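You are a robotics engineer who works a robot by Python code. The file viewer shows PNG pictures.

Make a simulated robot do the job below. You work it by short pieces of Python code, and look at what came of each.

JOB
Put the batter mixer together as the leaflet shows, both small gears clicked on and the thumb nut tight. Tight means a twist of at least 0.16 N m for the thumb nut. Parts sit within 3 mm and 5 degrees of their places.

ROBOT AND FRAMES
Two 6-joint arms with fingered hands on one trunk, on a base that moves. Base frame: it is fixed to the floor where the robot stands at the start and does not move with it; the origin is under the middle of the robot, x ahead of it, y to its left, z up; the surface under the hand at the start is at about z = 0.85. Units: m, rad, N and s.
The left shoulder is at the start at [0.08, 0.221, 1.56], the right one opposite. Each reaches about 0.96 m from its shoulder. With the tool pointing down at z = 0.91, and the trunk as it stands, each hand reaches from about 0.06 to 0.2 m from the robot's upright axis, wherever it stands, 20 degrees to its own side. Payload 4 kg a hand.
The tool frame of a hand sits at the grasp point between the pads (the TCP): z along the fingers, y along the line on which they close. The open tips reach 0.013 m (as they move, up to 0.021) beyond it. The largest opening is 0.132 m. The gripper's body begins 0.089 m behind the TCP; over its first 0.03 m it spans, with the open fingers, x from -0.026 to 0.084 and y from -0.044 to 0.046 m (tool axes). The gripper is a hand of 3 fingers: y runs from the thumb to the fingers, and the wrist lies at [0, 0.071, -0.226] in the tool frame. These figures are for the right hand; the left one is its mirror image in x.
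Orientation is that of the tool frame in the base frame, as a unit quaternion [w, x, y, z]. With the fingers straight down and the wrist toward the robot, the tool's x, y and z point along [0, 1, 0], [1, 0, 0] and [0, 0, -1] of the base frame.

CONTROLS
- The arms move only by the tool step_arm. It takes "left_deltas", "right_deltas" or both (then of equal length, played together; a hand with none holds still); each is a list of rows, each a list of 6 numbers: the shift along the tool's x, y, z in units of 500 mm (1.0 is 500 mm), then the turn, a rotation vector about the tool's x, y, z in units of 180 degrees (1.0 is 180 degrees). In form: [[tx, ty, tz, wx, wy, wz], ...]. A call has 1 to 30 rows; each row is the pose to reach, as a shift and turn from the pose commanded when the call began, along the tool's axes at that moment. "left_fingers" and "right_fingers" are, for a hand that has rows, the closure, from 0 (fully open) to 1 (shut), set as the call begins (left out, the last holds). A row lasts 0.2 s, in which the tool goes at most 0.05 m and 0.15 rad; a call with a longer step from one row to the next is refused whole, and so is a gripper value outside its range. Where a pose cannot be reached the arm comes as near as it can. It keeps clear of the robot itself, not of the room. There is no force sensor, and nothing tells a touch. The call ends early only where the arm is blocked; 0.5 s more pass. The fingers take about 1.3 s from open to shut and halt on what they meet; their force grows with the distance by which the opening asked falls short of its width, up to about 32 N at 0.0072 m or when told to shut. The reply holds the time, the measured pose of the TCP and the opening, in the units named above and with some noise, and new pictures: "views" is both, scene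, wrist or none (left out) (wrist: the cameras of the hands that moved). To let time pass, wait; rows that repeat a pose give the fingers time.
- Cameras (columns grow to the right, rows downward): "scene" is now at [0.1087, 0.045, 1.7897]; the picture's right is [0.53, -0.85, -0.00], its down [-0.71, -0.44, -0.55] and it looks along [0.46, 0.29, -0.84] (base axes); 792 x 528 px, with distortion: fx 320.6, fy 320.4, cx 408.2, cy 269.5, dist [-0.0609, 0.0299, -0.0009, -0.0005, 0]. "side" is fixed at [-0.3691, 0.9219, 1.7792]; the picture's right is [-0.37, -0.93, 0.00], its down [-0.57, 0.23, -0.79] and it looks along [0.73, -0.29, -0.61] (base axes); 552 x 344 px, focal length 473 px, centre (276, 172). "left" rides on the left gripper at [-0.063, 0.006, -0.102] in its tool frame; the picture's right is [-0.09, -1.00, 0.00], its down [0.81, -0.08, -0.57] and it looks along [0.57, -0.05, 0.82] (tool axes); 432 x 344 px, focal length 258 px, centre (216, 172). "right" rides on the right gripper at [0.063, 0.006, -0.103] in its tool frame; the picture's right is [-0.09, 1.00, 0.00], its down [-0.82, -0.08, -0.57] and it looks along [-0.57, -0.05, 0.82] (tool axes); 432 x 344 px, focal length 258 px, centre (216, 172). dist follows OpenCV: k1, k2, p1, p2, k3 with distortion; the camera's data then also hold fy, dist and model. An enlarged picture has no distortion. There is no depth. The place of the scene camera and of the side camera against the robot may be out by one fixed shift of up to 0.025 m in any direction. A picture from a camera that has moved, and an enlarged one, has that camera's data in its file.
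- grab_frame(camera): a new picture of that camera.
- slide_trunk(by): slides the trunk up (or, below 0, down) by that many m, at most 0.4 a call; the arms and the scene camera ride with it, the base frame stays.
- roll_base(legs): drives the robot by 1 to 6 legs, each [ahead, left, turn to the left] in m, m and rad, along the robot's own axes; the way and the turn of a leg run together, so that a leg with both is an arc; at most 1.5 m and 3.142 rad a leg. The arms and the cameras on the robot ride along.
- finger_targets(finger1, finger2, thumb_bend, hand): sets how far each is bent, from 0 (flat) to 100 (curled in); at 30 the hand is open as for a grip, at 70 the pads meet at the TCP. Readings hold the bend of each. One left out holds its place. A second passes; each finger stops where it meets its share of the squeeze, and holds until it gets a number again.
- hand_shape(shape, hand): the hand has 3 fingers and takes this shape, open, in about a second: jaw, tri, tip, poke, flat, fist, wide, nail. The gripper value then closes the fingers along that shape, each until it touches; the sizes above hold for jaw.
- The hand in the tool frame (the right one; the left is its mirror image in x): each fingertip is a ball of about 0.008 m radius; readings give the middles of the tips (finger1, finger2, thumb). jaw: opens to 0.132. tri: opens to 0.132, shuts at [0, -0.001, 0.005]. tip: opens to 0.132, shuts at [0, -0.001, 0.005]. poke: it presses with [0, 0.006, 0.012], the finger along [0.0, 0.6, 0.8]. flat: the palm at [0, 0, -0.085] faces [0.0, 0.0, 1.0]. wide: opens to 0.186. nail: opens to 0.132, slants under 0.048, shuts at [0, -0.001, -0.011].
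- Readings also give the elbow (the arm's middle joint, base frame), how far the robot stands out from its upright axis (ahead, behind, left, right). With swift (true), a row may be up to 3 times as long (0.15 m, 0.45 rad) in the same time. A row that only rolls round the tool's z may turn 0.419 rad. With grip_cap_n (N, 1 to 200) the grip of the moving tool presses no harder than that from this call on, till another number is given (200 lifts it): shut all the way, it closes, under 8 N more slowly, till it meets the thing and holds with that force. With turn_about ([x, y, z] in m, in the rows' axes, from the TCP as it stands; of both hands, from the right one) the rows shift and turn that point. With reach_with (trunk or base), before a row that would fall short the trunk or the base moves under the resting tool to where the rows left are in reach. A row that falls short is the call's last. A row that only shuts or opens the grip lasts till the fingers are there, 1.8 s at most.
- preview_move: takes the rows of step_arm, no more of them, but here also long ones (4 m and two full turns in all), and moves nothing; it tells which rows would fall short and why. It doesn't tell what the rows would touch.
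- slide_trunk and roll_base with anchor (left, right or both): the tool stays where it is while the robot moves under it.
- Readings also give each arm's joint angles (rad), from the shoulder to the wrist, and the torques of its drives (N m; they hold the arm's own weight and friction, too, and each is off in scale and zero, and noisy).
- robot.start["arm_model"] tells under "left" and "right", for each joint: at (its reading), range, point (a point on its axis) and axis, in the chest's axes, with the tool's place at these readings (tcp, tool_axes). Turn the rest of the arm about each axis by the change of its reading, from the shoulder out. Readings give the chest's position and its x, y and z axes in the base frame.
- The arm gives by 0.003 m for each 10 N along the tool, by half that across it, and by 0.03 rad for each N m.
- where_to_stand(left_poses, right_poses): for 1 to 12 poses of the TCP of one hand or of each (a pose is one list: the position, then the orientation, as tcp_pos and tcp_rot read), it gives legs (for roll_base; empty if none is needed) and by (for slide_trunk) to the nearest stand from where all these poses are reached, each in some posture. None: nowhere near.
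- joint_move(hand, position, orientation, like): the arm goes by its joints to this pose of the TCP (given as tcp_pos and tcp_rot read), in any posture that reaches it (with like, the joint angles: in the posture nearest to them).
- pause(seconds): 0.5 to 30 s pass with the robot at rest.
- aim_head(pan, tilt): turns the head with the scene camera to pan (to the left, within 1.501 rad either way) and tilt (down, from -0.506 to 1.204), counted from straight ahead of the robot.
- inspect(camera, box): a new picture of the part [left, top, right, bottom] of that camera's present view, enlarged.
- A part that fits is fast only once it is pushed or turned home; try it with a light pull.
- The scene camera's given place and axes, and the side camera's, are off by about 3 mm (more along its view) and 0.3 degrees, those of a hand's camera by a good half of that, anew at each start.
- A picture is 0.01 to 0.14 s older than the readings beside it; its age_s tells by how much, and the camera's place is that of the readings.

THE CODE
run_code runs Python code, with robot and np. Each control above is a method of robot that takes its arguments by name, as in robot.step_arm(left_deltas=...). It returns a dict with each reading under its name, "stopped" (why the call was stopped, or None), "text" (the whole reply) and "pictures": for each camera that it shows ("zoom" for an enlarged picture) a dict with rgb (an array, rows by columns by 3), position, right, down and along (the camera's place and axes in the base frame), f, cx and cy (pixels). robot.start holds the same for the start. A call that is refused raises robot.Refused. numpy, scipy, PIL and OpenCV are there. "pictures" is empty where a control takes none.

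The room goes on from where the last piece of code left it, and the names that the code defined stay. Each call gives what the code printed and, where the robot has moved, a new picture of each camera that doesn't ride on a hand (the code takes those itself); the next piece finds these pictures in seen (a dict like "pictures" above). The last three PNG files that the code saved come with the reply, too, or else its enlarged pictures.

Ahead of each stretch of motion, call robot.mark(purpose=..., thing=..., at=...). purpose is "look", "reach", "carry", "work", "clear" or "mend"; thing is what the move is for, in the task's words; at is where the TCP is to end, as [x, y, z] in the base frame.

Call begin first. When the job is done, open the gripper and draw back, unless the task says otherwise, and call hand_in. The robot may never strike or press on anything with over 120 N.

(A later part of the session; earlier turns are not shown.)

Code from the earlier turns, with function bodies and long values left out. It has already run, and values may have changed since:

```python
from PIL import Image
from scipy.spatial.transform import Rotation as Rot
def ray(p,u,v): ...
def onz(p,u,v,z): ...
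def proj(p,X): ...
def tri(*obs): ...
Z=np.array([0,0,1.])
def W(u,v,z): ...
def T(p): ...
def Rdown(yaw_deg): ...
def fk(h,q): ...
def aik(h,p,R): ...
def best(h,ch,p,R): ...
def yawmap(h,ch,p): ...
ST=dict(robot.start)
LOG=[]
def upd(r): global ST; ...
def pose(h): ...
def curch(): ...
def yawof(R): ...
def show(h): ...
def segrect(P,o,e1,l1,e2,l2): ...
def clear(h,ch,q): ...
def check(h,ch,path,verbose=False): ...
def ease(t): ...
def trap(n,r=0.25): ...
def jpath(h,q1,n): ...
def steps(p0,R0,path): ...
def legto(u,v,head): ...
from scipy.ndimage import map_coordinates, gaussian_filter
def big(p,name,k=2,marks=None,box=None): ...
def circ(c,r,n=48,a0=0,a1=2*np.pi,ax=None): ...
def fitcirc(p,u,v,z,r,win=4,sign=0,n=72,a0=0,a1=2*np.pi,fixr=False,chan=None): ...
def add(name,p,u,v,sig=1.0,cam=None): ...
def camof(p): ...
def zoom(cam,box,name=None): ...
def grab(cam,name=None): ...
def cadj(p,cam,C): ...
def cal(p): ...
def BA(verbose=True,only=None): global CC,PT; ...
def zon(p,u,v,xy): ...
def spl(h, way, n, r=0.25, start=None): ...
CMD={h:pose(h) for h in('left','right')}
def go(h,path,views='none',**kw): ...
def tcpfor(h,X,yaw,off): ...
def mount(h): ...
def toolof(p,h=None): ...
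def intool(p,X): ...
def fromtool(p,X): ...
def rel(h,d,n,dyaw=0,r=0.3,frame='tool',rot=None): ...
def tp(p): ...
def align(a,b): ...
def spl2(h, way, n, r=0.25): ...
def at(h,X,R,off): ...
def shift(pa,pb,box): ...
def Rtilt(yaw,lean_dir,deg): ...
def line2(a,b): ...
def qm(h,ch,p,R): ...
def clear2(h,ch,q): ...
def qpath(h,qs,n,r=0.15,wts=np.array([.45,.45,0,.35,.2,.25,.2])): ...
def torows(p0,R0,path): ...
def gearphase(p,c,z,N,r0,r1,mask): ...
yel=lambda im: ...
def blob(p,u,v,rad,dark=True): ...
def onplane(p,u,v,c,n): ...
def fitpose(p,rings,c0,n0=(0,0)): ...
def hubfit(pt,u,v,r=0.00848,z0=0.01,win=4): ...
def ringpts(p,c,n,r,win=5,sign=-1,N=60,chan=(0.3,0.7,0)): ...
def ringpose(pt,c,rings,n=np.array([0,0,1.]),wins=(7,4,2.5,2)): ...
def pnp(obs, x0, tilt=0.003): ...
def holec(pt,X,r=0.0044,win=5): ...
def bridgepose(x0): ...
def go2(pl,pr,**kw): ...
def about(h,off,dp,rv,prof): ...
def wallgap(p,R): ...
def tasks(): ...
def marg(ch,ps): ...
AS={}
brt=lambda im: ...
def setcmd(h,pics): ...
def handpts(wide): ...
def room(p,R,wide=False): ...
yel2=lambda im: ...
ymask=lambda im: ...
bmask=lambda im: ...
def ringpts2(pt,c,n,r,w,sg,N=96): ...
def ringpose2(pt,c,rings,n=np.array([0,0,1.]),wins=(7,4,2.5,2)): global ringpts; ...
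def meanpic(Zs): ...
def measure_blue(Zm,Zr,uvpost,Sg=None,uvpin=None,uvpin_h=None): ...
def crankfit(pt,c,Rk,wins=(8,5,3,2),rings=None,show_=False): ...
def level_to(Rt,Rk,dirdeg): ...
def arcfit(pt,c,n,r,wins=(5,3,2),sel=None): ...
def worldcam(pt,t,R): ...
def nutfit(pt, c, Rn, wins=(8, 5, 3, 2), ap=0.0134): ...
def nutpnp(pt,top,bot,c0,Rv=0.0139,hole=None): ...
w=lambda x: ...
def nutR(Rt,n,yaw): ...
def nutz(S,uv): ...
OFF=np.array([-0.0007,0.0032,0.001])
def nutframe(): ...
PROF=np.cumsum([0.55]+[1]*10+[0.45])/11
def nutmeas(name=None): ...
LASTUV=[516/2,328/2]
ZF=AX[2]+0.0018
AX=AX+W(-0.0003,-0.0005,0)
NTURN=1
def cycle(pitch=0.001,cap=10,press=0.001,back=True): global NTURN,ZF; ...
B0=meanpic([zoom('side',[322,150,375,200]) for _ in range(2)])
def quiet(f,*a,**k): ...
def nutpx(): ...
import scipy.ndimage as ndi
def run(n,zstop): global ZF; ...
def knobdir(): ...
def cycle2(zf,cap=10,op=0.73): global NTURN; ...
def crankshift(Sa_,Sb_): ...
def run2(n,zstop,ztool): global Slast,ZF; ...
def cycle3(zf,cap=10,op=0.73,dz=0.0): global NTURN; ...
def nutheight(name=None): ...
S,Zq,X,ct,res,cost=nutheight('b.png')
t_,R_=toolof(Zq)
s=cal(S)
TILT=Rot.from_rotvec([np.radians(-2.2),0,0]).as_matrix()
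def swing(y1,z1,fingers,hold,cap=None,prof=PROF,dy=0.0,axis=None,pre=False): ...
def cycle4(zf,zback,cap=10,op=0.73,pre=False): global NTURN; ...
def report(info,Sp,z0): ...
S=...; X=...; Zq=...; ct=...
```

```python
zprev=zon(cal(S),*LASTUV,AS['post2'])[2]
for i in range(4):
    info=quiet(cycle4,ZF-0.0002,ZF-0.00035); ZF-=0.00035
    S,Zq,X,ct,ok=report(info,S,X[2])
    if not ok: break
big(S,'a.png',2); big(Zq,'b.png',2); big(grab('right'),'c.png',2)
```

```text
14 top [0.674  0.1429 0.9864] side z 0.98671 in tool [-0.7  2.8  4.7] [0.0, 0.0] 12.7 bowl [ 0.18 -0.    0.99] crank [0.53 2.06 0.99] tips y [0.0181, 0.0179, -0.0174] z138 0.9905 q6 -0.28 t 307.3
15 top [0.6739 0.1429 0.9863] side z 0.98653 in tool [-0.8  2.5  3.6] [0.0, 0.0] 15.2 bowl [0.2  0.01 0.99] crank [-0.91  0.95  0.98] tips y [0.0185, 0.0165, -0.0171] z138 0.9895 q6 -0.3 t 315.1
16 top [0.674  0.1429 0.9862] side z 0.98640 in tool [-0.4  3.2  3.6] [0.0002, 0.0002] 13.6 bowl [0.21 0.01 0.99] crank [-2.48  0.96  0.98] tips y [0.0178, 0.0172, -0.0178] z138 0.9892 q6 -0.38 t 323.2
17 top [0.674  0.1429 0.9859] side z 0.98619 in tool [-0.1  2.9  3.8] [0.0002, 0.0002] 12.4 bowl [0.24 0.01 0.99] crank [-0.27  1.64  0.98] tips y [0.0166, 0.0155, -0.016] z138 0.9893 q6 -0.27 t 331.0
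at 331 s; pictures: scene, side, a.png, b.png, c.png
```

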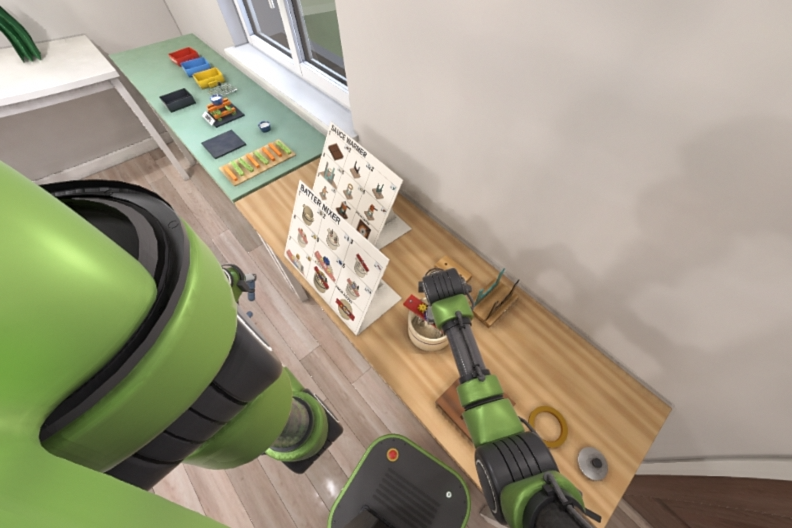

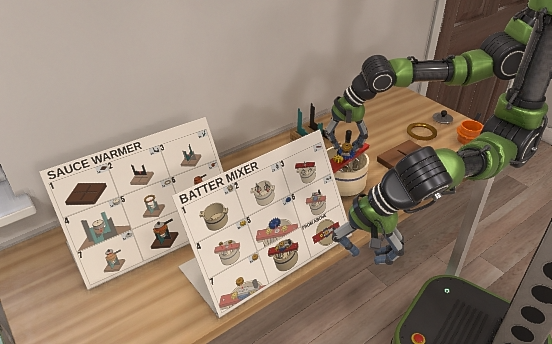

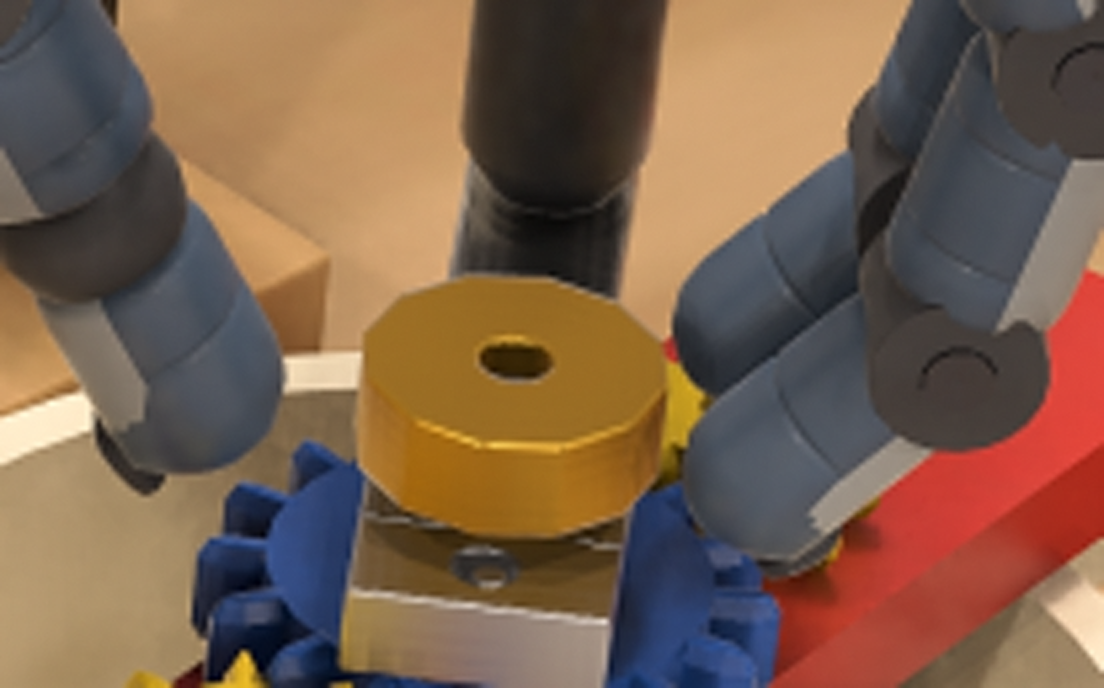

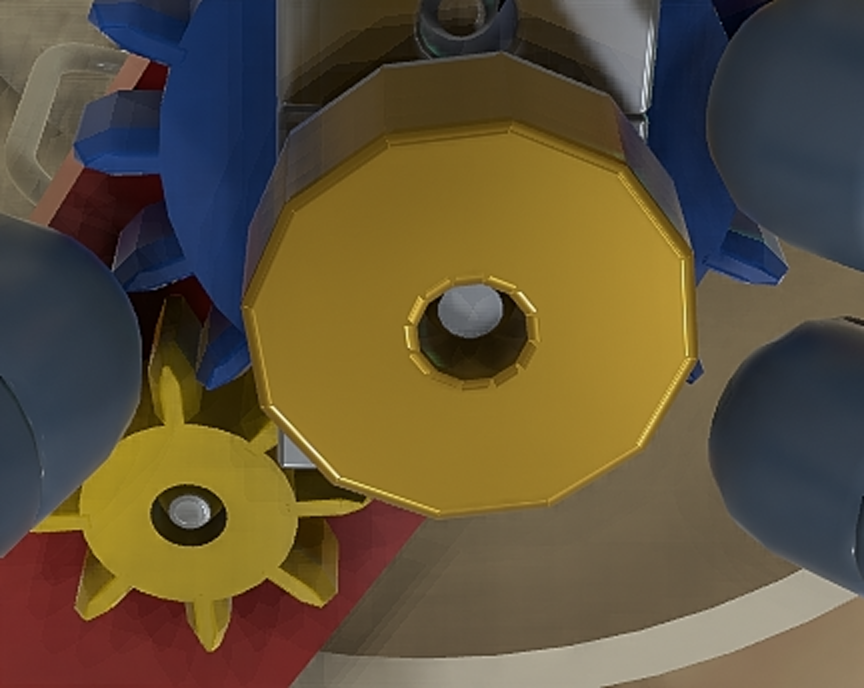

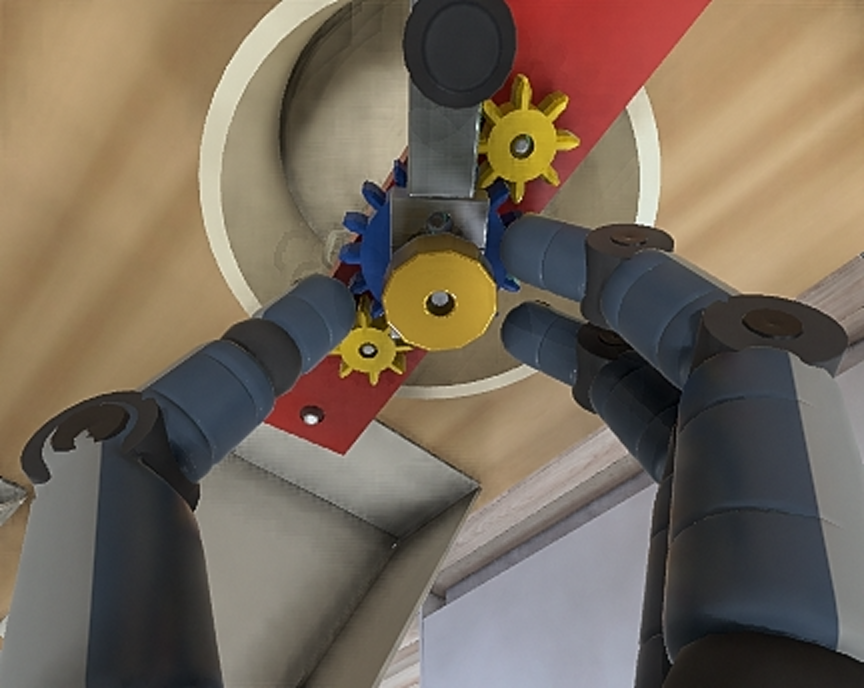

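```python
def nutphase(Zn=None):
    Zn=Zn or meanpic([zoom('right',[160,110,270,197]) for _ in range(2)]); pt=tp(Zn); im=np.asarray(Zn['rgb']).astype(float)
    gold=(im[...,0]>70)&(im[...,1]>0.62*im[...,0])&(im[...,2]<0.45*im[...,1]); fl=ndi.binary_fill_holes(ndi.binary_closing(gold,iterations=2)); hole=ndi.binary_opening(fl&~gold,iterations=5)
    lab,nl=ndi.label(hole); cand=[]
    for j in range(nl):
        vv,uu=np.nonzero(lab==j+1); cand.append((len(uu)*(170<uu.mean()<300),uu.mean()+.5,vv.mean()+.5))
    uh=max(cand)[1:]; n=TILT.T@np.array([0,0,1.]); c=onplane(pt,*uh,np.array([0,0,0.003]),n)
    # outline on the far side of the top face, which no finger covers
    G3=[gaussian_filter(im[...,k],0.8) for k in range(3)]; A=np.radians(np.arange(140,221,1.0)); rr=np.arange(0.012,0.0152,0.00002); e1=np.array([1.,0,0]); e2=np.cross(n,e1); out=[]
    for a in A:
        P=proj(pt,c+rr[:,None]*(np.cos(a)*e1+np.sin(a)*e2)); gm=map_coordinates(gaussian_filter(gold.astype(float),0.8),[P[:,1]-.5,P[:,0]-.5],order=1)
        out.append(rr[0]+gm.sum()*0.00002)
    out=np.array(out); best_=None
    for ph in np.arange(0,30,0.25):
        m=1/np.cos(np.radians((np.degrees(A)-ph+15)%30-15)); M=np.stack([m,np.cos(A),np.sin(A)],1); x,*_=np.linalg.lstsq(M,out,rcond=None); e=np.sqrt(np.mean((M@x-out)**2))
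        if best_ is None or e<best_[0]: best_=(e,ph)
    return best_[1],round(best_[0]*1e6),Zn
print(nutphase(Zq)[:2],nutphase()[:2])
def bridge_shift():
    B=zoom('side',[322,150,375,200]); return shift(B0,B,[300,130,415,235]),shift(B0,B,[160,125,215,175])
def wrap(a): return (a+15)%30-15
def cycle5(dzback,cap=8,press=0.0015,op=0.73):
    global NTURN,ZF,S,Zq,X,ct
    ph0=nutphase()[0]
    quiet(swing,138.3,ZF-press,1.0,1,cap=cap); NTURN+=1; info=(ST['right_fingertips'],T(pose('right')[0]),ST['right_joint torques'][-1])
    ph1,e,Zend=nutphase(); bs=bridge_shift(); print('phase',ph0,ph1,e,'slip',wrap(ph1-ph0),bs); big(Zend,'c.png',2)
    if np.abs(bs[1][:2]).max()>4 or bs[1][2]<0.9: return False
    ZF-=dzback; quiet(swing,228.3,ZF,op,1,dy=0.0007); z0=X[2]
    S,Zq,X,ct,ok=report(info,S,X[2]); return ok and abs(wrap(ph1-ph0))<8 and z0-X[2]>0.0001
print(bridge_shift())
for i in range(3):
    if not cycle5(0.0007 if i==0 else 0.0005): break
big(S,'a.png',2); big(Zq,'b.png',2)
```

```text
(np.float64(26.75), 134) (np.float64(27.0), 141)
(array([0.24, 0.01, 0.99]), array([-0.06, -0.36,  0.99]))
phase 26.75 25.25 304 slip -1.5 (array([ 0.86, -0.13,  0.97]), array([0.04, 0.11, 0.99]))
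18 top [0.6744 0.1428 0.9854] side z 0.98593 in tool [-0.5  3.   2.5] [0.0003, 0.0003] 13.1 bowl [ 0.89 -0.12  0.99] crank [1.13 1.85 0.98] tips y [0.016, 0.016, -0.0157] z138 0.9878 q6 -0.36 t 338.9
phase 27.75 13.25 304 slip -14.5 (array([ 0.84, -0.13,  0.97]), array([-0.07, -0.46,  0.99]))
19 top [0.6739 0.1434 0.9855] side z 0.98546 in tool [0.4 1.9 3.2] [0.0001, 0.0001] 14.4 bowl [ 0.89 -0.09  0.98] crank [-14.     1.68   0.8 ] tips y [0.0141, 0.0166, -0.0126] z138 0.9863 q6 -0.04 t 346.8
at 347 s; pictures: scene, side, c.png, a.png, b.png
```

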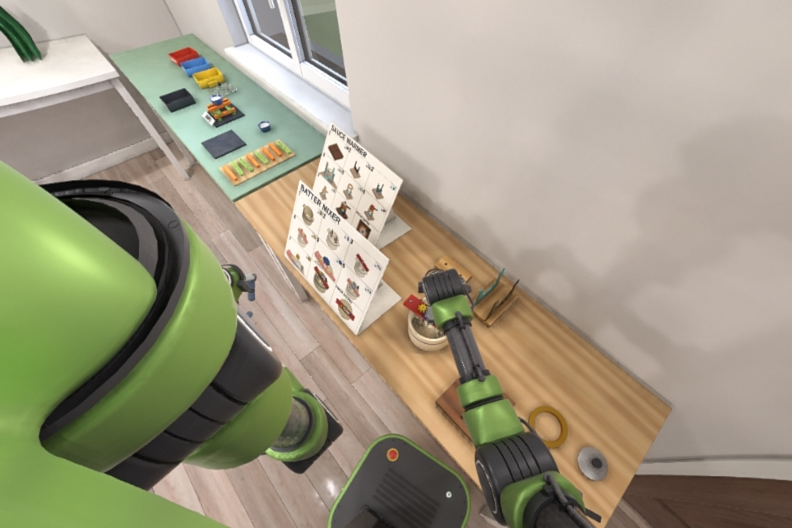

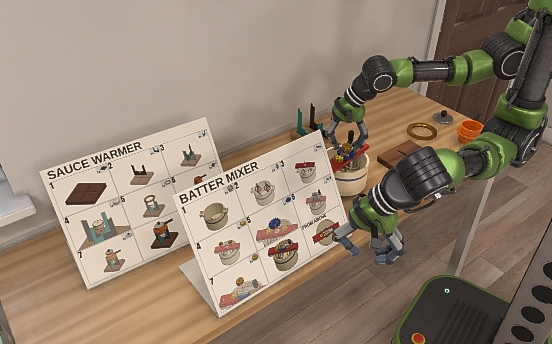

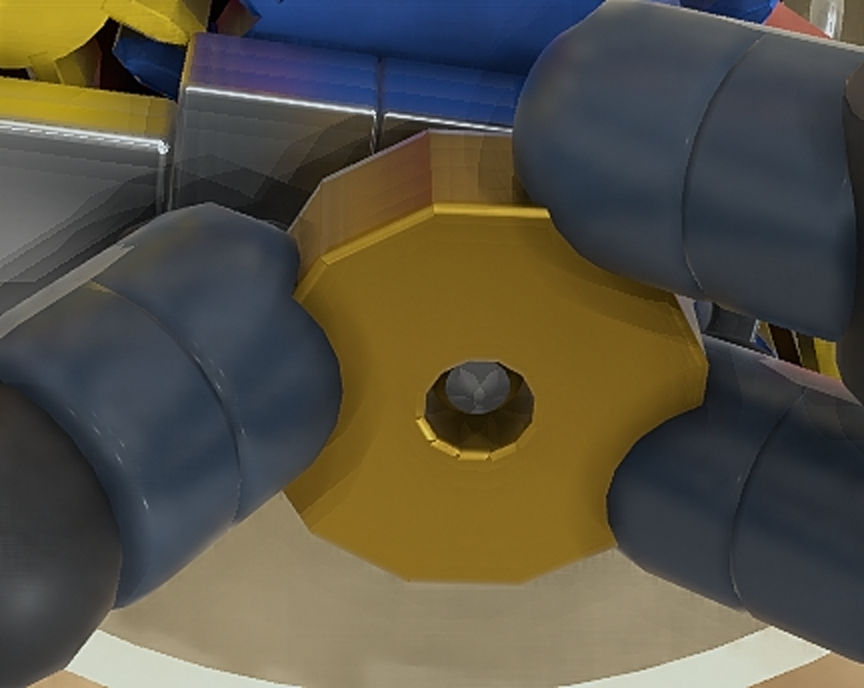

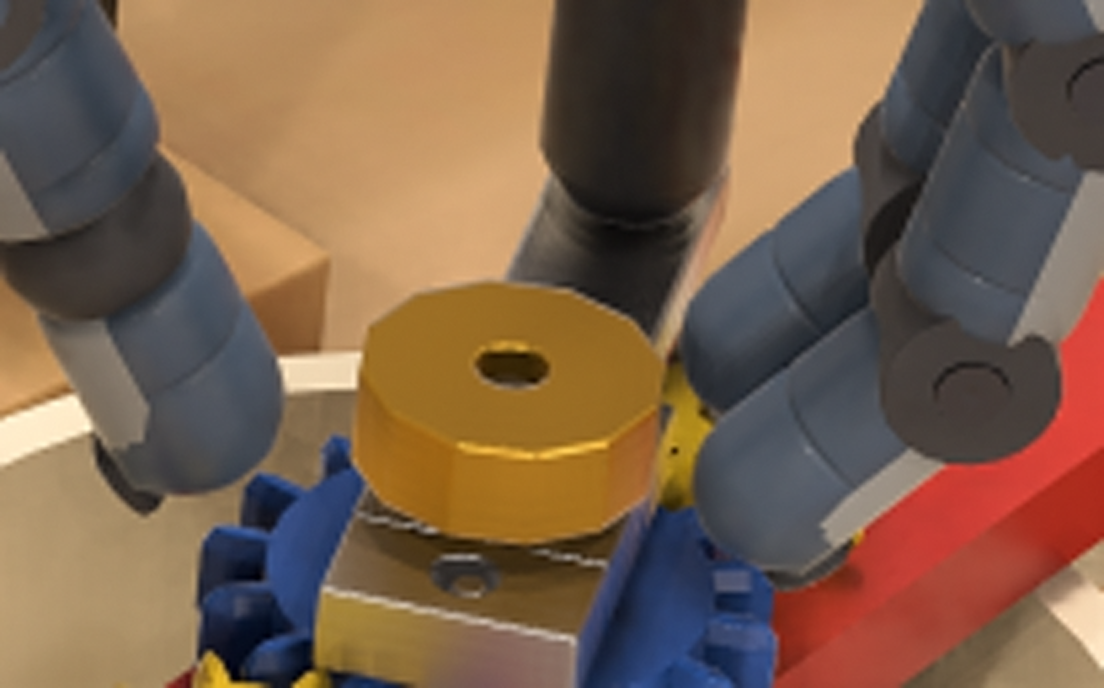

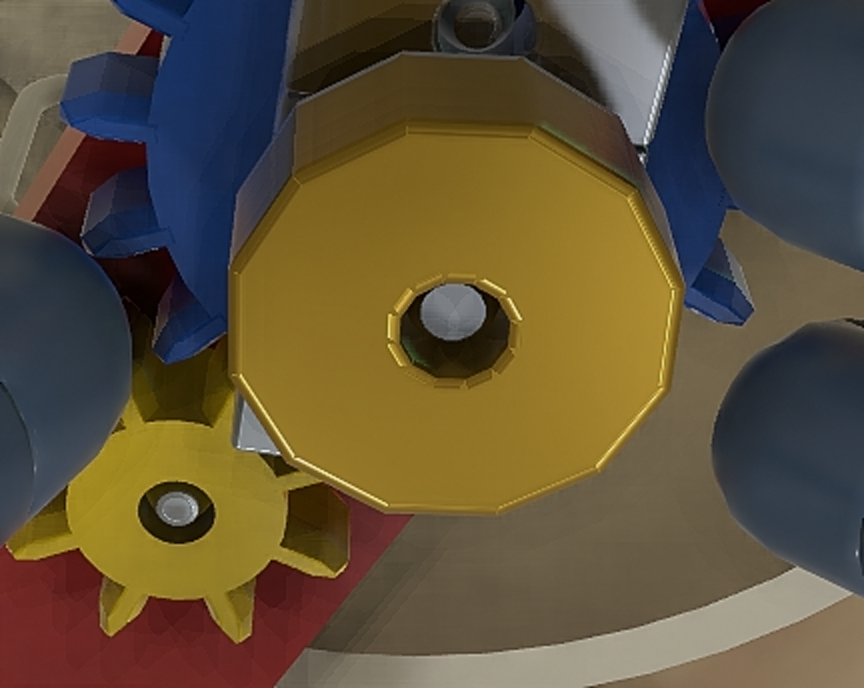

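```python
for r in LOG[-12:]: print(r['time_s'],T(r['right_tcp_pos']),r['right_finger_gap'],r['right_bend'],r['right_fingertips'],r['right_joint torques'][3:])
s=cal(S); t_,R_=toolof(Zq); tc=X-R_@ct; zq=worldcam(tp(Zq),tc,R_)
for uv in [(322,590),(578,638)]:
    f=lambda z:np.linalg.norm((onz(s,uv[0]/2,uv[1]/2,z)-X)[:2])-0.0229
    zs=np.linspace(0.968,0.98,121); print('corner z',zs[np.argmin([abs(f(z)) for z in zs])])
Y,res=tri((zq,235/2,449/2),(s,322/2,590/2)); print(T(Y),res)
# depth of the post's end under the nut's top
ph=onplane(tp(Zq),455/2,331/2,ct,R_.T@Z)
for dzz in (0.001,0.0015,0.002,0.0025,0.003): print(dzz,T(R_@(onplane(tp(Zq),453/2,311/2,ct-R_.T@Z*dzz,R_.T@Z)-ph))*1000)
L1=zoom('side',[250,232,300,268]); big(L1,'a.png',2)
L2=zoom('scene',[305,275,335,305]); big(L2,'b.png',1)
```

```text
303.3 [0.676  0.1425 0.9905] 0.0195 [64.0, 64.0, 65.0] [[0.0122, 0.0181, 0.0051], [-0.0125, 0.0179, 0.004], [-0.0003, -0.0174, 0.0039]] [6.46, -0.16, -0.45, -0.28]
307.3 [0.6764 0.1455 0.9904] 0.0353 [59.0, 59.0, 59.0] [[0.0118, 0.0265, 0.0064], [-0.0125, 0.026, 0.0044], [-0.0004, -0.0279, 0.0042]] [7.49, -0.07, 0.21, -0.25]
311.2 [0.6753 0.1426 0.9895] 0.0197 [64.0, 65.0, 64.0] [[0.0121, 0.0185, 0.0055], [-0.0116, 0.0165, 0.0034], [0.0007, -0.0171, 0.0033]] [5.52, -0.13, -0.84, -0.3]
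315.1 [0.6756 0.1455 0.9898] 0.0362 [60.0, 60.0, 59.0] [[0.0118, 0.0248, 0.0054], [-0.0115, 0.0248, 0.0049], [-0.0005, -0.0264, 0.0046]] [7.13, 0.0, 0.38, -0.24]
319.2 [0.6758 0.1434 0.9892] 0.0197 [64.0, 65.0, 64.0] [[0.0124, 0.0178, 0.0045], [-0.0124, 0.0172, 0.0054], [0.0001, -0.0178, 0.0027]] [5.97, -0.26, -0.63, -0.38]
323.2 [0.6765 0.1466 0.9896] 0.0354 [59.0, 59.0, 59.0] [[0.0128, 0.0263, 0.0058], [-0.012, 0.0258, 0.0049], [0.0004, -0.0272, 0.0044]] [7.82, -0.15, 0.27, -0.14]
327.1 [0.6743 0.1415 0.9893] 0.0179 [65.0, 66.0, 65.0] [[0.0123, 0.0166, 0.0054], [-0.0122, 0.0155, 0.0053], [0.0004, -0.016, 0.0028]] [5.92, -0.29, -0.68, -0.27]
331.0 [0.6763 0.1465 0.9888] 0.0352 [59.0, 60.0, 59.0] [[0.0121, 0.0254, 0.0045], [-0.0114, 0.0246, 0.005], [0.0004, -0.0267, 0.0035]] [7.47, -0.04, 0.43, -0.17]
334.9 [0.6744 0.141  0.9878] 0.0194 [65.0, 66.0, 65.0] [[0.0128, 0.016, 0.0049], [-0.0125, 0.016, 0.0042], [0.0004, -0.0157, 0.0032]] [5.21, -0.32, -0.92, -0.36]
338.9 [0.6762 0.1453 0.9872] 0.0365 [59.0, 60.0, 59.0] [[0.0124, 0.0262, 0.0048], [-0.0124, 0.0244, 0.0053], [-0.0002, -0.0266, 0.0046]] [7.01, -0.02, 0.38, -0.2]
342.8 [0.6744 0.1409 0.9863] 0.0174 [67.0, 65.0, 66.0] [[0.0124, 0.0141, 0.0043], [-0.0123, 0.0166, 0.0036], [0.0003, -0.0126, 0.0029]] [6.6, -0.17, 0.23, -0.04]
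346.8 [0.6741 0.1475 0.9887] 0.0353 [59.0, 60.0, 59.0] [[0.0129, 0.0254, 0.0045], [-0.0124, 0.0254, 0.0047], [0.0002, -0.0279, 0.0041]] [7.26, -0.05, 0.41, -0.28]
corner z 0.9711
corner z 0.9713999999999999
[0.6727 0.1666 0.9714] [0.0001, 0.0001]
0.001 [ 0.616  -0.5281 -1.    ]
0.0015 [ 0.4025 -0.3303 -1.5   ]
0.002 [ 0.1889 -0.1326 -2.    ]
0.0025 [-0.0246  0.0652 -2.5   ]
0.003 [-0.2381  0.2629 -3.    ]
at 347 s; pictures: a.png, b.png
```

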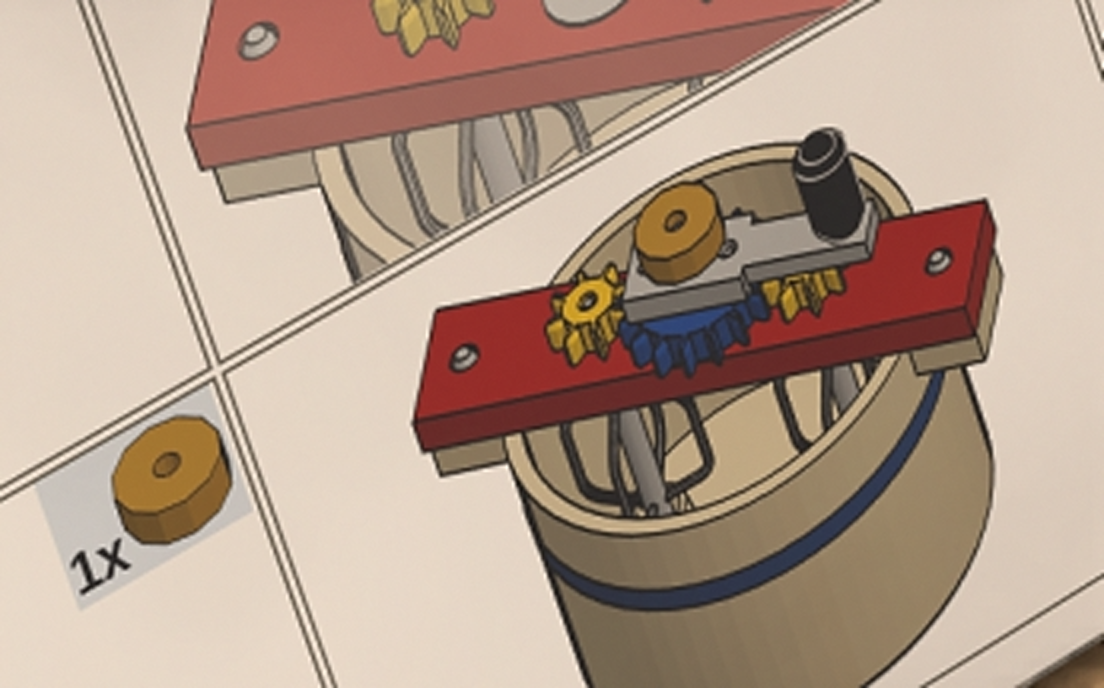

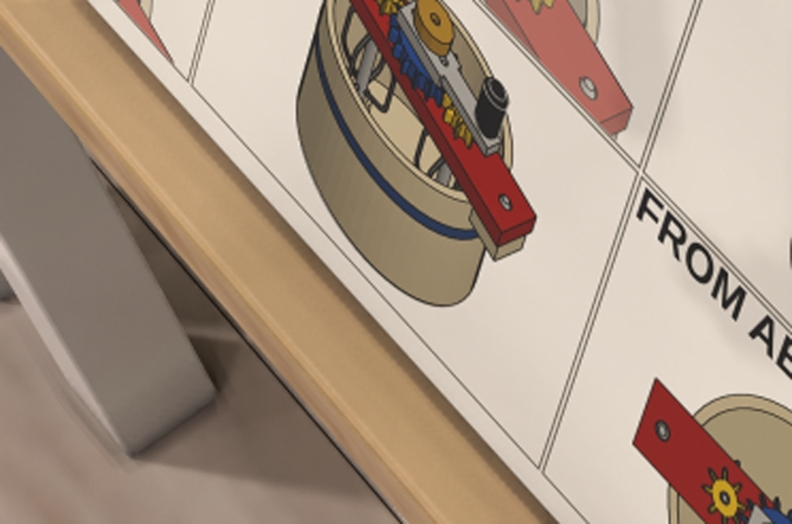

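```python
def avgpose(n=8):
    Hs=[grab('right') for _ in range(n)]; ps=[toolof(h) for h in Hs]
    return np.mean([p for p,R in ps],0),Rot.from_matrix([R for p,R in ps]).mean().as_matrix()
def roterr():
    p,R=avgpose(); return T(Rot.from_matrix(R@CMD['right'][1].T).as_rotvec())*1000,T(p-CMD['right'][0])*1000
def snap(tag):
    S_=meanpic([zoom('side',[338,137,358,157]) for _ in range(2)]); Z_=meanpic([zoom('right',[160,110,270,197]) for _ in range(2)])
    print(tag,'rot/pos err',*[np.round(a,1) for a in roterr()],'torques',ST['right_joint torques'],'tips',ST['right_fingertips'],'bowl/bridge',bridge_shift())
    return S_,Z_
S0_,Z0_=snap('open')
robot.mark(purpose='work',thing='thumb nut (tighten)',at=list(map(float,CMD['right'][0]+[0,0,-0.002])))
ZF-=0.002
p0,R0=CMD['right']; go('right',[(p0+[0,0,-0.002],R0)]*1)
quiet(swing,208.3,ZF-0.002,1.0,1,cap=15,prof=[0.05,0.2,0.4,0.6,0.8,1.0])
S1_,Z1_=snap('20 deg')
Image.fromarray(np.hstack([S0_['rgb'],S1_['rgb']]).astype('uint8')).save('a.png'); big(S1_,'c.png',2); big(Z1_,'b.png',2)
```

```text
open rot/pos err [ 5.7 -2.   2. ] [-2.2  1.   1.2] torques [0.8, 18.81, -1.4, 7.26, -0.05, 0.41, -0.28] tips [[0.0129, 0.0254, 0.0045], [-0.0124, 0.0254, 0.0047], [0.0002, -0.0279, 0.0041]] bowl/bridge (array([ 0.89, -0.09,  0.98]), array([-0.06, -0.45,  0.99]))
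right at [0.6742 0.1456 0.9864] err mm [-4.   0.4  2.3] rot err mrad [ 8.  -0.7  1.9] gap 0.0353 t 347.3
20 deg rot/pos err [ 2.4 -3.3  6.4] [-2.8  1.6  2.4] torques [1.13, 16.73, -1.91, 5.5, -0.36, -0.23, -0.16] tips [[0.0117, 0.0129, 0.0046], [-0.0122, 0.0139, 0.004], [-0.0002, -0.0135, 0.0025]] bowl/bridge (array([ 0.88, -0.1 ,  0.98]), array([-0.87, -2.75,  0.99]))
at 350 s; pictures: scene, side, a.png, c.png, b.png
```

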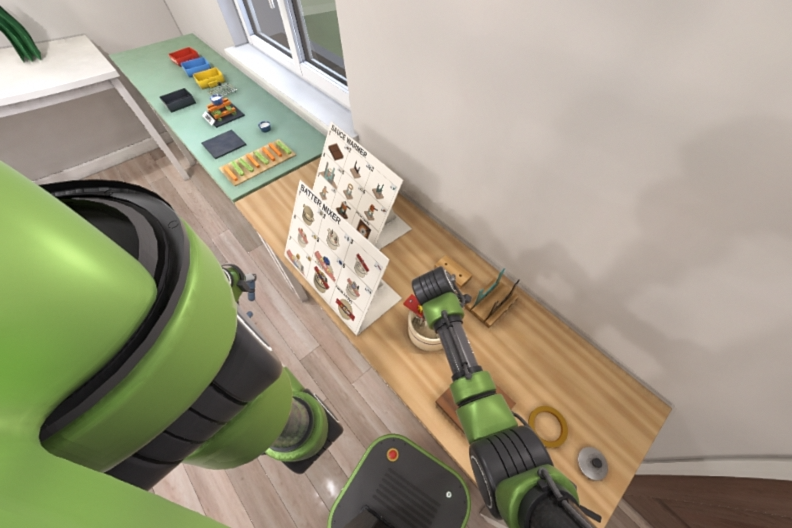

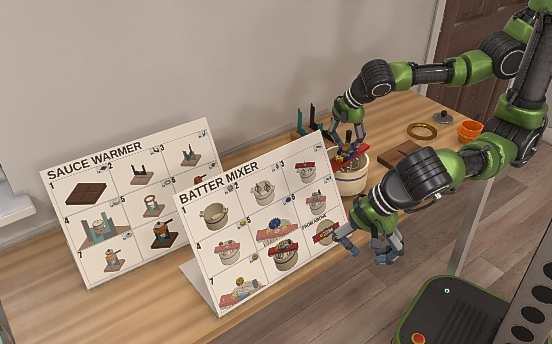

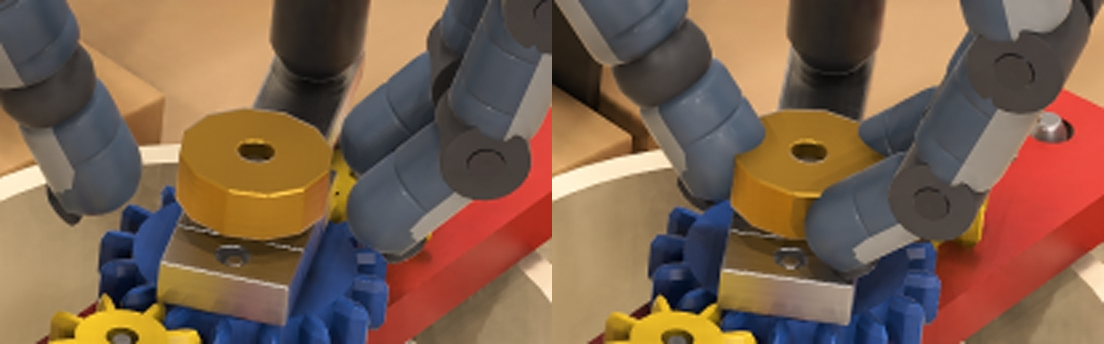

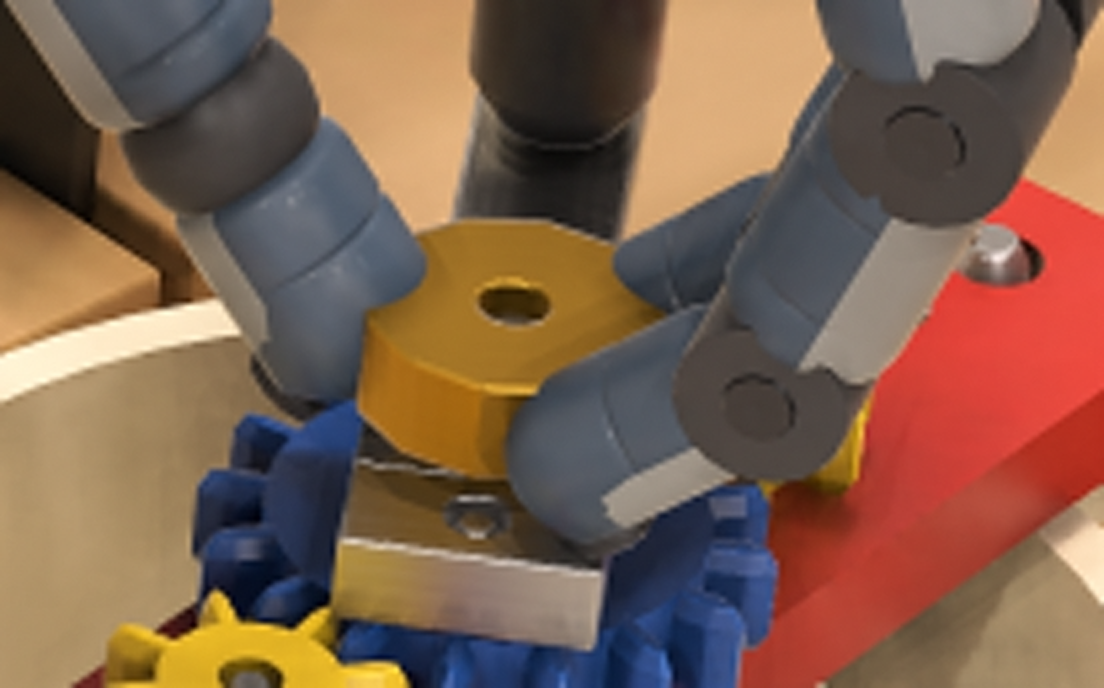

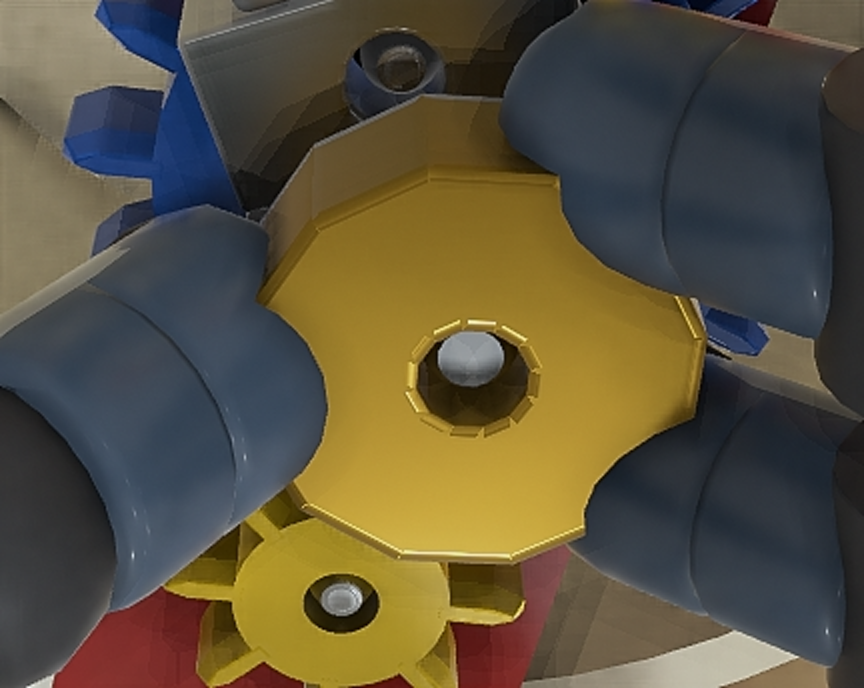

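```python
go('right',[(p,R) for p,R in about('right',OFF,[0,0,0],[0,0,-np.radians(25)],[(s,0) for s in (0.12,0.34,0.56,0.78,1.0)])])
S2_,Z2_=snap('45 deg')
big(S2_,'a.png',2); big(Z2_,'b.png',2)
```

```text
right at [0.6777 0.1399 0.9848] err mm [-1.1 -2.9  2.7] rot err mrad [0.8 1.6 7. ] gap 0.0151 t 351.5
45 deg rot/pos err [-1.3 -0.3  8.7] [ 0.  -3.1  2.4] torques [-2.04, 20.32, -1.62, 5.98, 0.68, 1.29, 0.88] tips [[0.0124, 0.0044, 0.0028], [-0.0123, 0.018, 0.0056], [0.0, -0.0115, 0.0017]] bowl/bridge (array([1.23, 1.11, 0.98]), array([-0.05, -0.16,  0.99]))
at 352 s; pictures: scene, side, a.png, b.png
```

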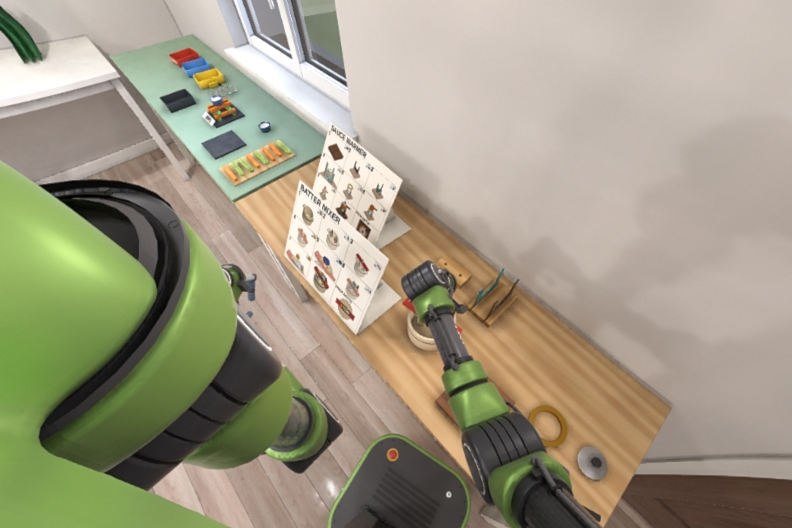

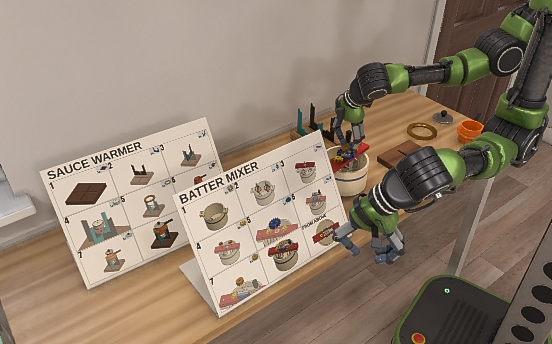

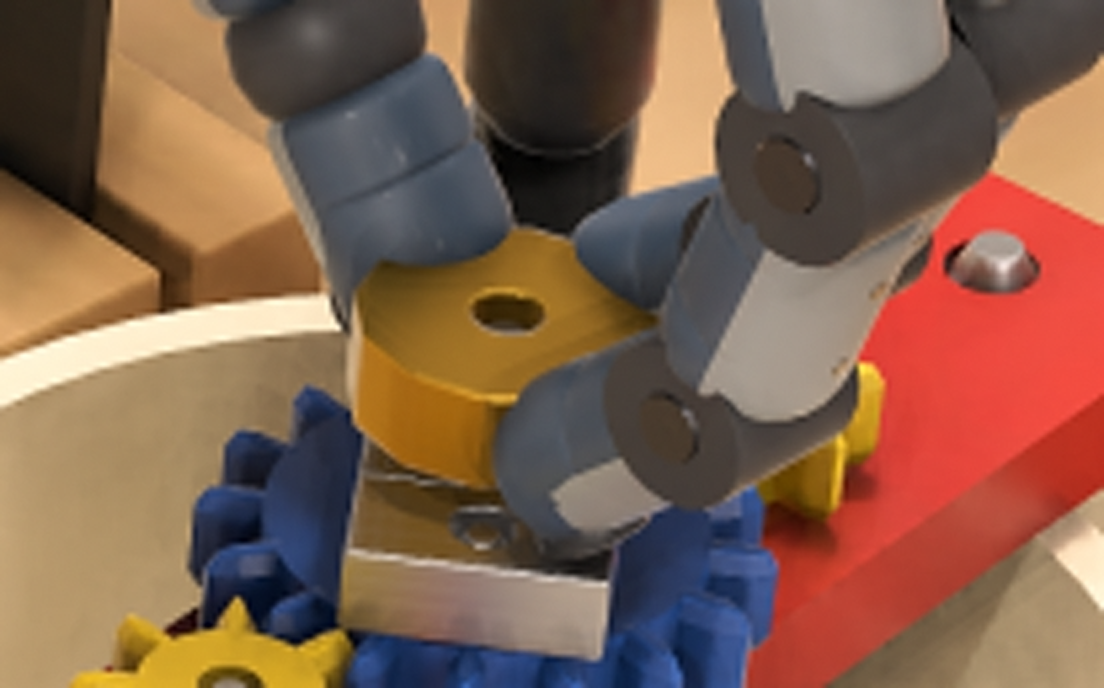

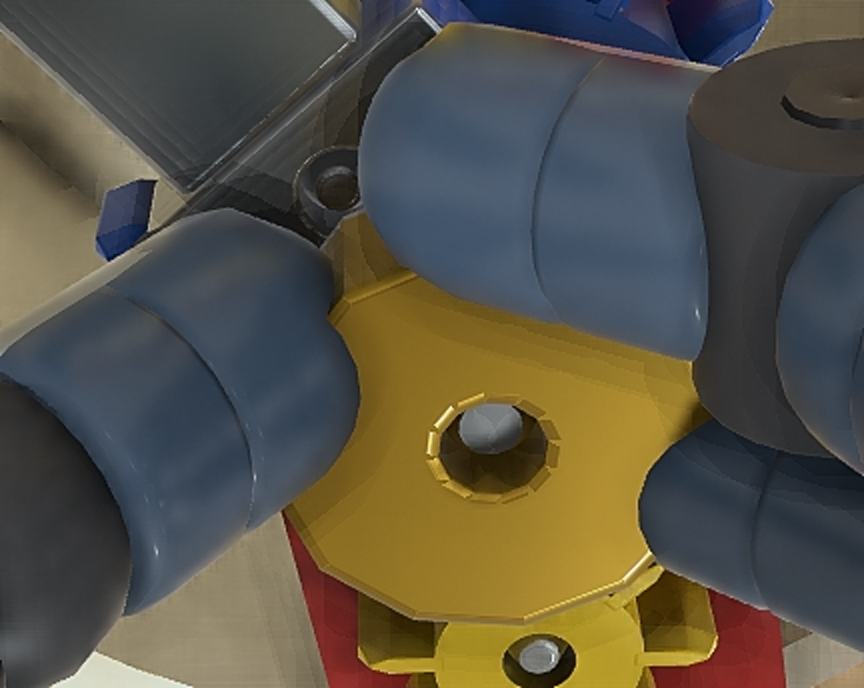

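```python
TL=[ST['right_joint torques']]
for i in range(3): upd(robot.pause(seconds=0.5)); TL.append(ST['right_joint torques'])
TL=np.array(TL); print(TL,ST['right_fingertips'])
qL=np.array(ST['right_joint angles']); print(qL)
for j in robot.start['arm_model']['right'] if isinstance(robot.start['arm_model']['right'],list) else robot.start['arm_model']['right'].items(): print(j)
S3_,Z3_=snap('loaded'); big(S3_,'a.png',2); big(Z3_,'b.png',2)
```

```text
[[-2.04 20.32 -1.62  5.98  0.68  1.29  0.88]
 [-1.93 20.49 -1.35  6.07  0.75  1.48  0.84]
 [-2.14 19.75 -1.31  6.32  0.74  1.55  0.89]
 [-2.23 20.02 -1.54  5.45  0.64  1.37  0.7 ]] [[0.0124, 0.0044, 0.0028], [-0.0123, 0.018, 0.0056], [0.0, -0.0115, 0.0017]]
[-0.874  0.476  0.     1.073 -0.604 -1.262 -1.955]
('at', [-0.16825, 1.20567, 0.0, 0.01065, 0.1138, -1.90642, 0.1672])
('range', [[-1.8675, 1.8675], [-1.15192, 2.16421], [0.0, 0.0], [0.03491, 2.56563], [-2.86234, 2.86234], [-2.00713, 2.00713], [-3.00197, 3.00197]])
('point', [[0.0734, -0.2214, 0.104], [0.0738, -0.2214, 0.0004], [0.1775, -0.2038, -0.0394], [0.4328, -0.1604, -0.0967], [0.5213, -0.1454, -0.1699], [0.7367, -0.1088, -0.2497], [0.6918, -0.1088, -0.3035]])
('axis', [[0.004, 0.0004, -1.0], [0.1675, -0.9859, 0.0003], [0.0, 0.0, 0.0], [0.1675, -0.9859, 0.0003], [0.926, 0.1572, -0.3433], [0.128, -0.9861, -0.1063], [-0.6404, -0.0003, -0.768]])
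('slides', [False, False, False, False, False, False, False])
('tcp', [0.6667, -0.1089, -0.4756])
('tool_axes', [[-0.0002, 1.0, -0.0003], [1.0, 0.0002, 0.0031], [0.0031, -0.0003, -1.0]])
loaded rot/pos err [-1.7  0.5  2.8] [-1.  -1.5  2.9] torques [-2.23, 20.02, -1.54, 5.45, 0.64, 1.37, 0.7] tips [[0.0124, 0.0044, 0.0028], [-0.0123, 0.018, 0.0056], [0.0, -0.0115, 0.0017]] bowl/bridge (array([0.11, 1.87, 0.98]), array([-0.07, -0.24,  0.99]))
at 353 s; pictures: scene, side, a.png, b.png
```

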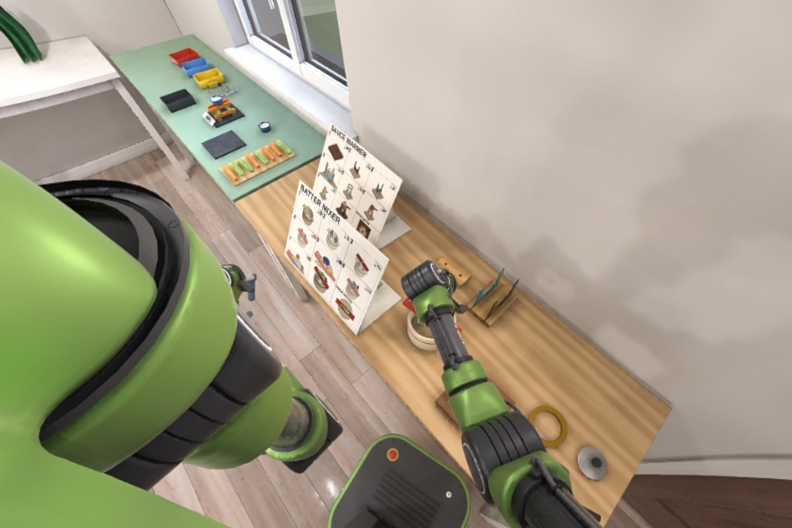

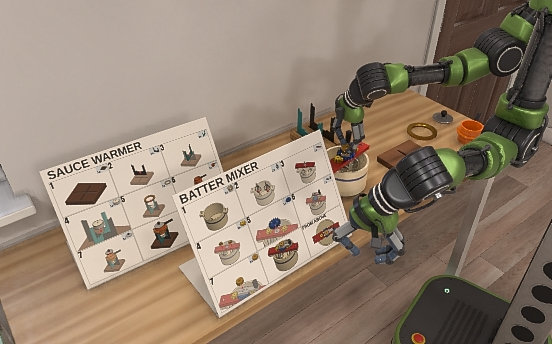

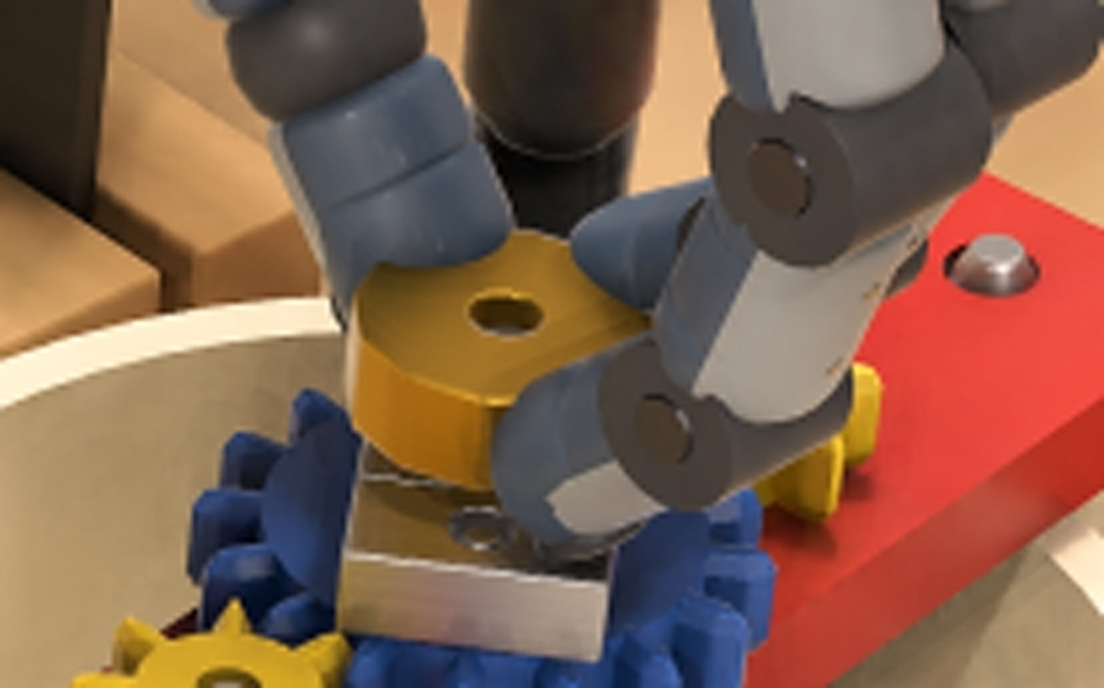

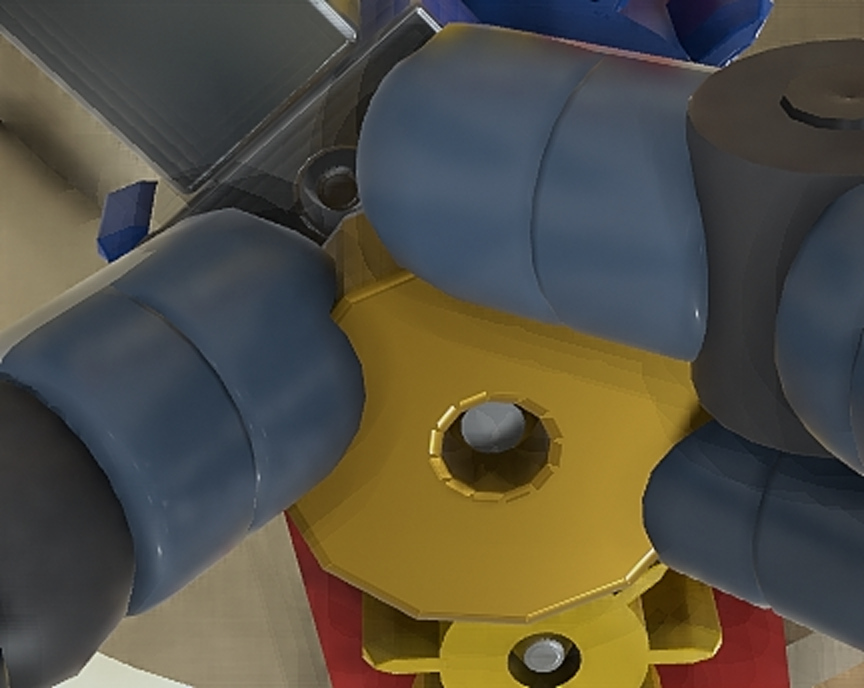

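```python
p0,R0=CMD['right']
go('right',[(p0+[0,0,0.002],R0),(p0+[0,0,0.0025],R0)],fingers=0.72)
TU=[ST['right_joint torques']]
for i in range(2): upd(robot.pause(seconds=0.5)); TU.append(ST['right_joint torques'])
TU=np.array(TU); print(TU)
S4_,Z4_=snap('open'); big(S4_,'a.png',2); big(Z4_,'b.png',2)
def jac(q,Xw):
    c,Rc=curch(); p,R,pts,axs=fk('right',q); J=[]
    for i in (0,1,3,4,5,6):
        a=Rc@axs[i]; o=Rc@pts[i]+c+(pose('right')[0]-(Rc@p+c)); J.append(np.concatenate([np.cross(a,Xw-o),a]))
    return np.array(J)
SIG=np.array([0.3,0.6,0.3,0.07,0.1,0.05])
def wrench(dtau,q,Xw,n=1.0,sm=0.08):
    J=jac(q,Xw); A=np.vstack([J/SIG[:,None]*np.sqrt(n),np.eye(6)[3:5]/sm]); b=np.concatenate([np.asarray(dtau)[[0,1,3,4,5,6]]/SIG*np.sqrt(n),[0,0]])
    x=np.linalg.lstsq(A,b,rcond=None)[0]; C=np.linalg.inv(A.T@A); return T(x[:3]),T(x[3:]),np.sqrt(C[5,5]),np.round(A@x-b,1)
print(wrench(TL.mean(0)-TU.mean(0),qL,W(0.6745,0.1435,0.981),1.7))
```

```text
right at [0.6765 0.1426 0.9849] err mm [-2.3 -0.2  0.3] rot err mrad [-0.9  0.4 -0.1] gap 0.0362 t 354.0
[[ 0.18 19.74 -1.43  6.98 -0.42  0.11 -0.14]
 [ 0.19 19.28 -1.67  6.94 -0.35  0.15 -0.16]
 [ 0.6  19.51 -1.61  7.18 -0.33  0.07 -0.21]]
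open rot/pos err [-2.4 -1.3 -0.5] [-1.3  1.2  1.5] torques [0.6, 19.51, -1.61, 7.18, -0.33, 0.07, -0.21] tips [[0.0122, 0.0262, 0.0051], [-0.0115, 0.027, 0.0053], [0.0, -0.0283, 0.0035]] bowl/bridge (array([1.64, 1.03, 0.98]), array([-0.06, -0.2 ,  0.99]))
(array([-0.1328,  8.1554, -7.5172]), array([-0.0549, -0.0721, -0.3067]), np.float64(0.0527125913311452), array([ 1.4, -1.3,  1.5,  0.8,  0.2, -0.2, -0.4, -1. ]))
at 355 s; pictures: scene, side, a.png, b.png
```

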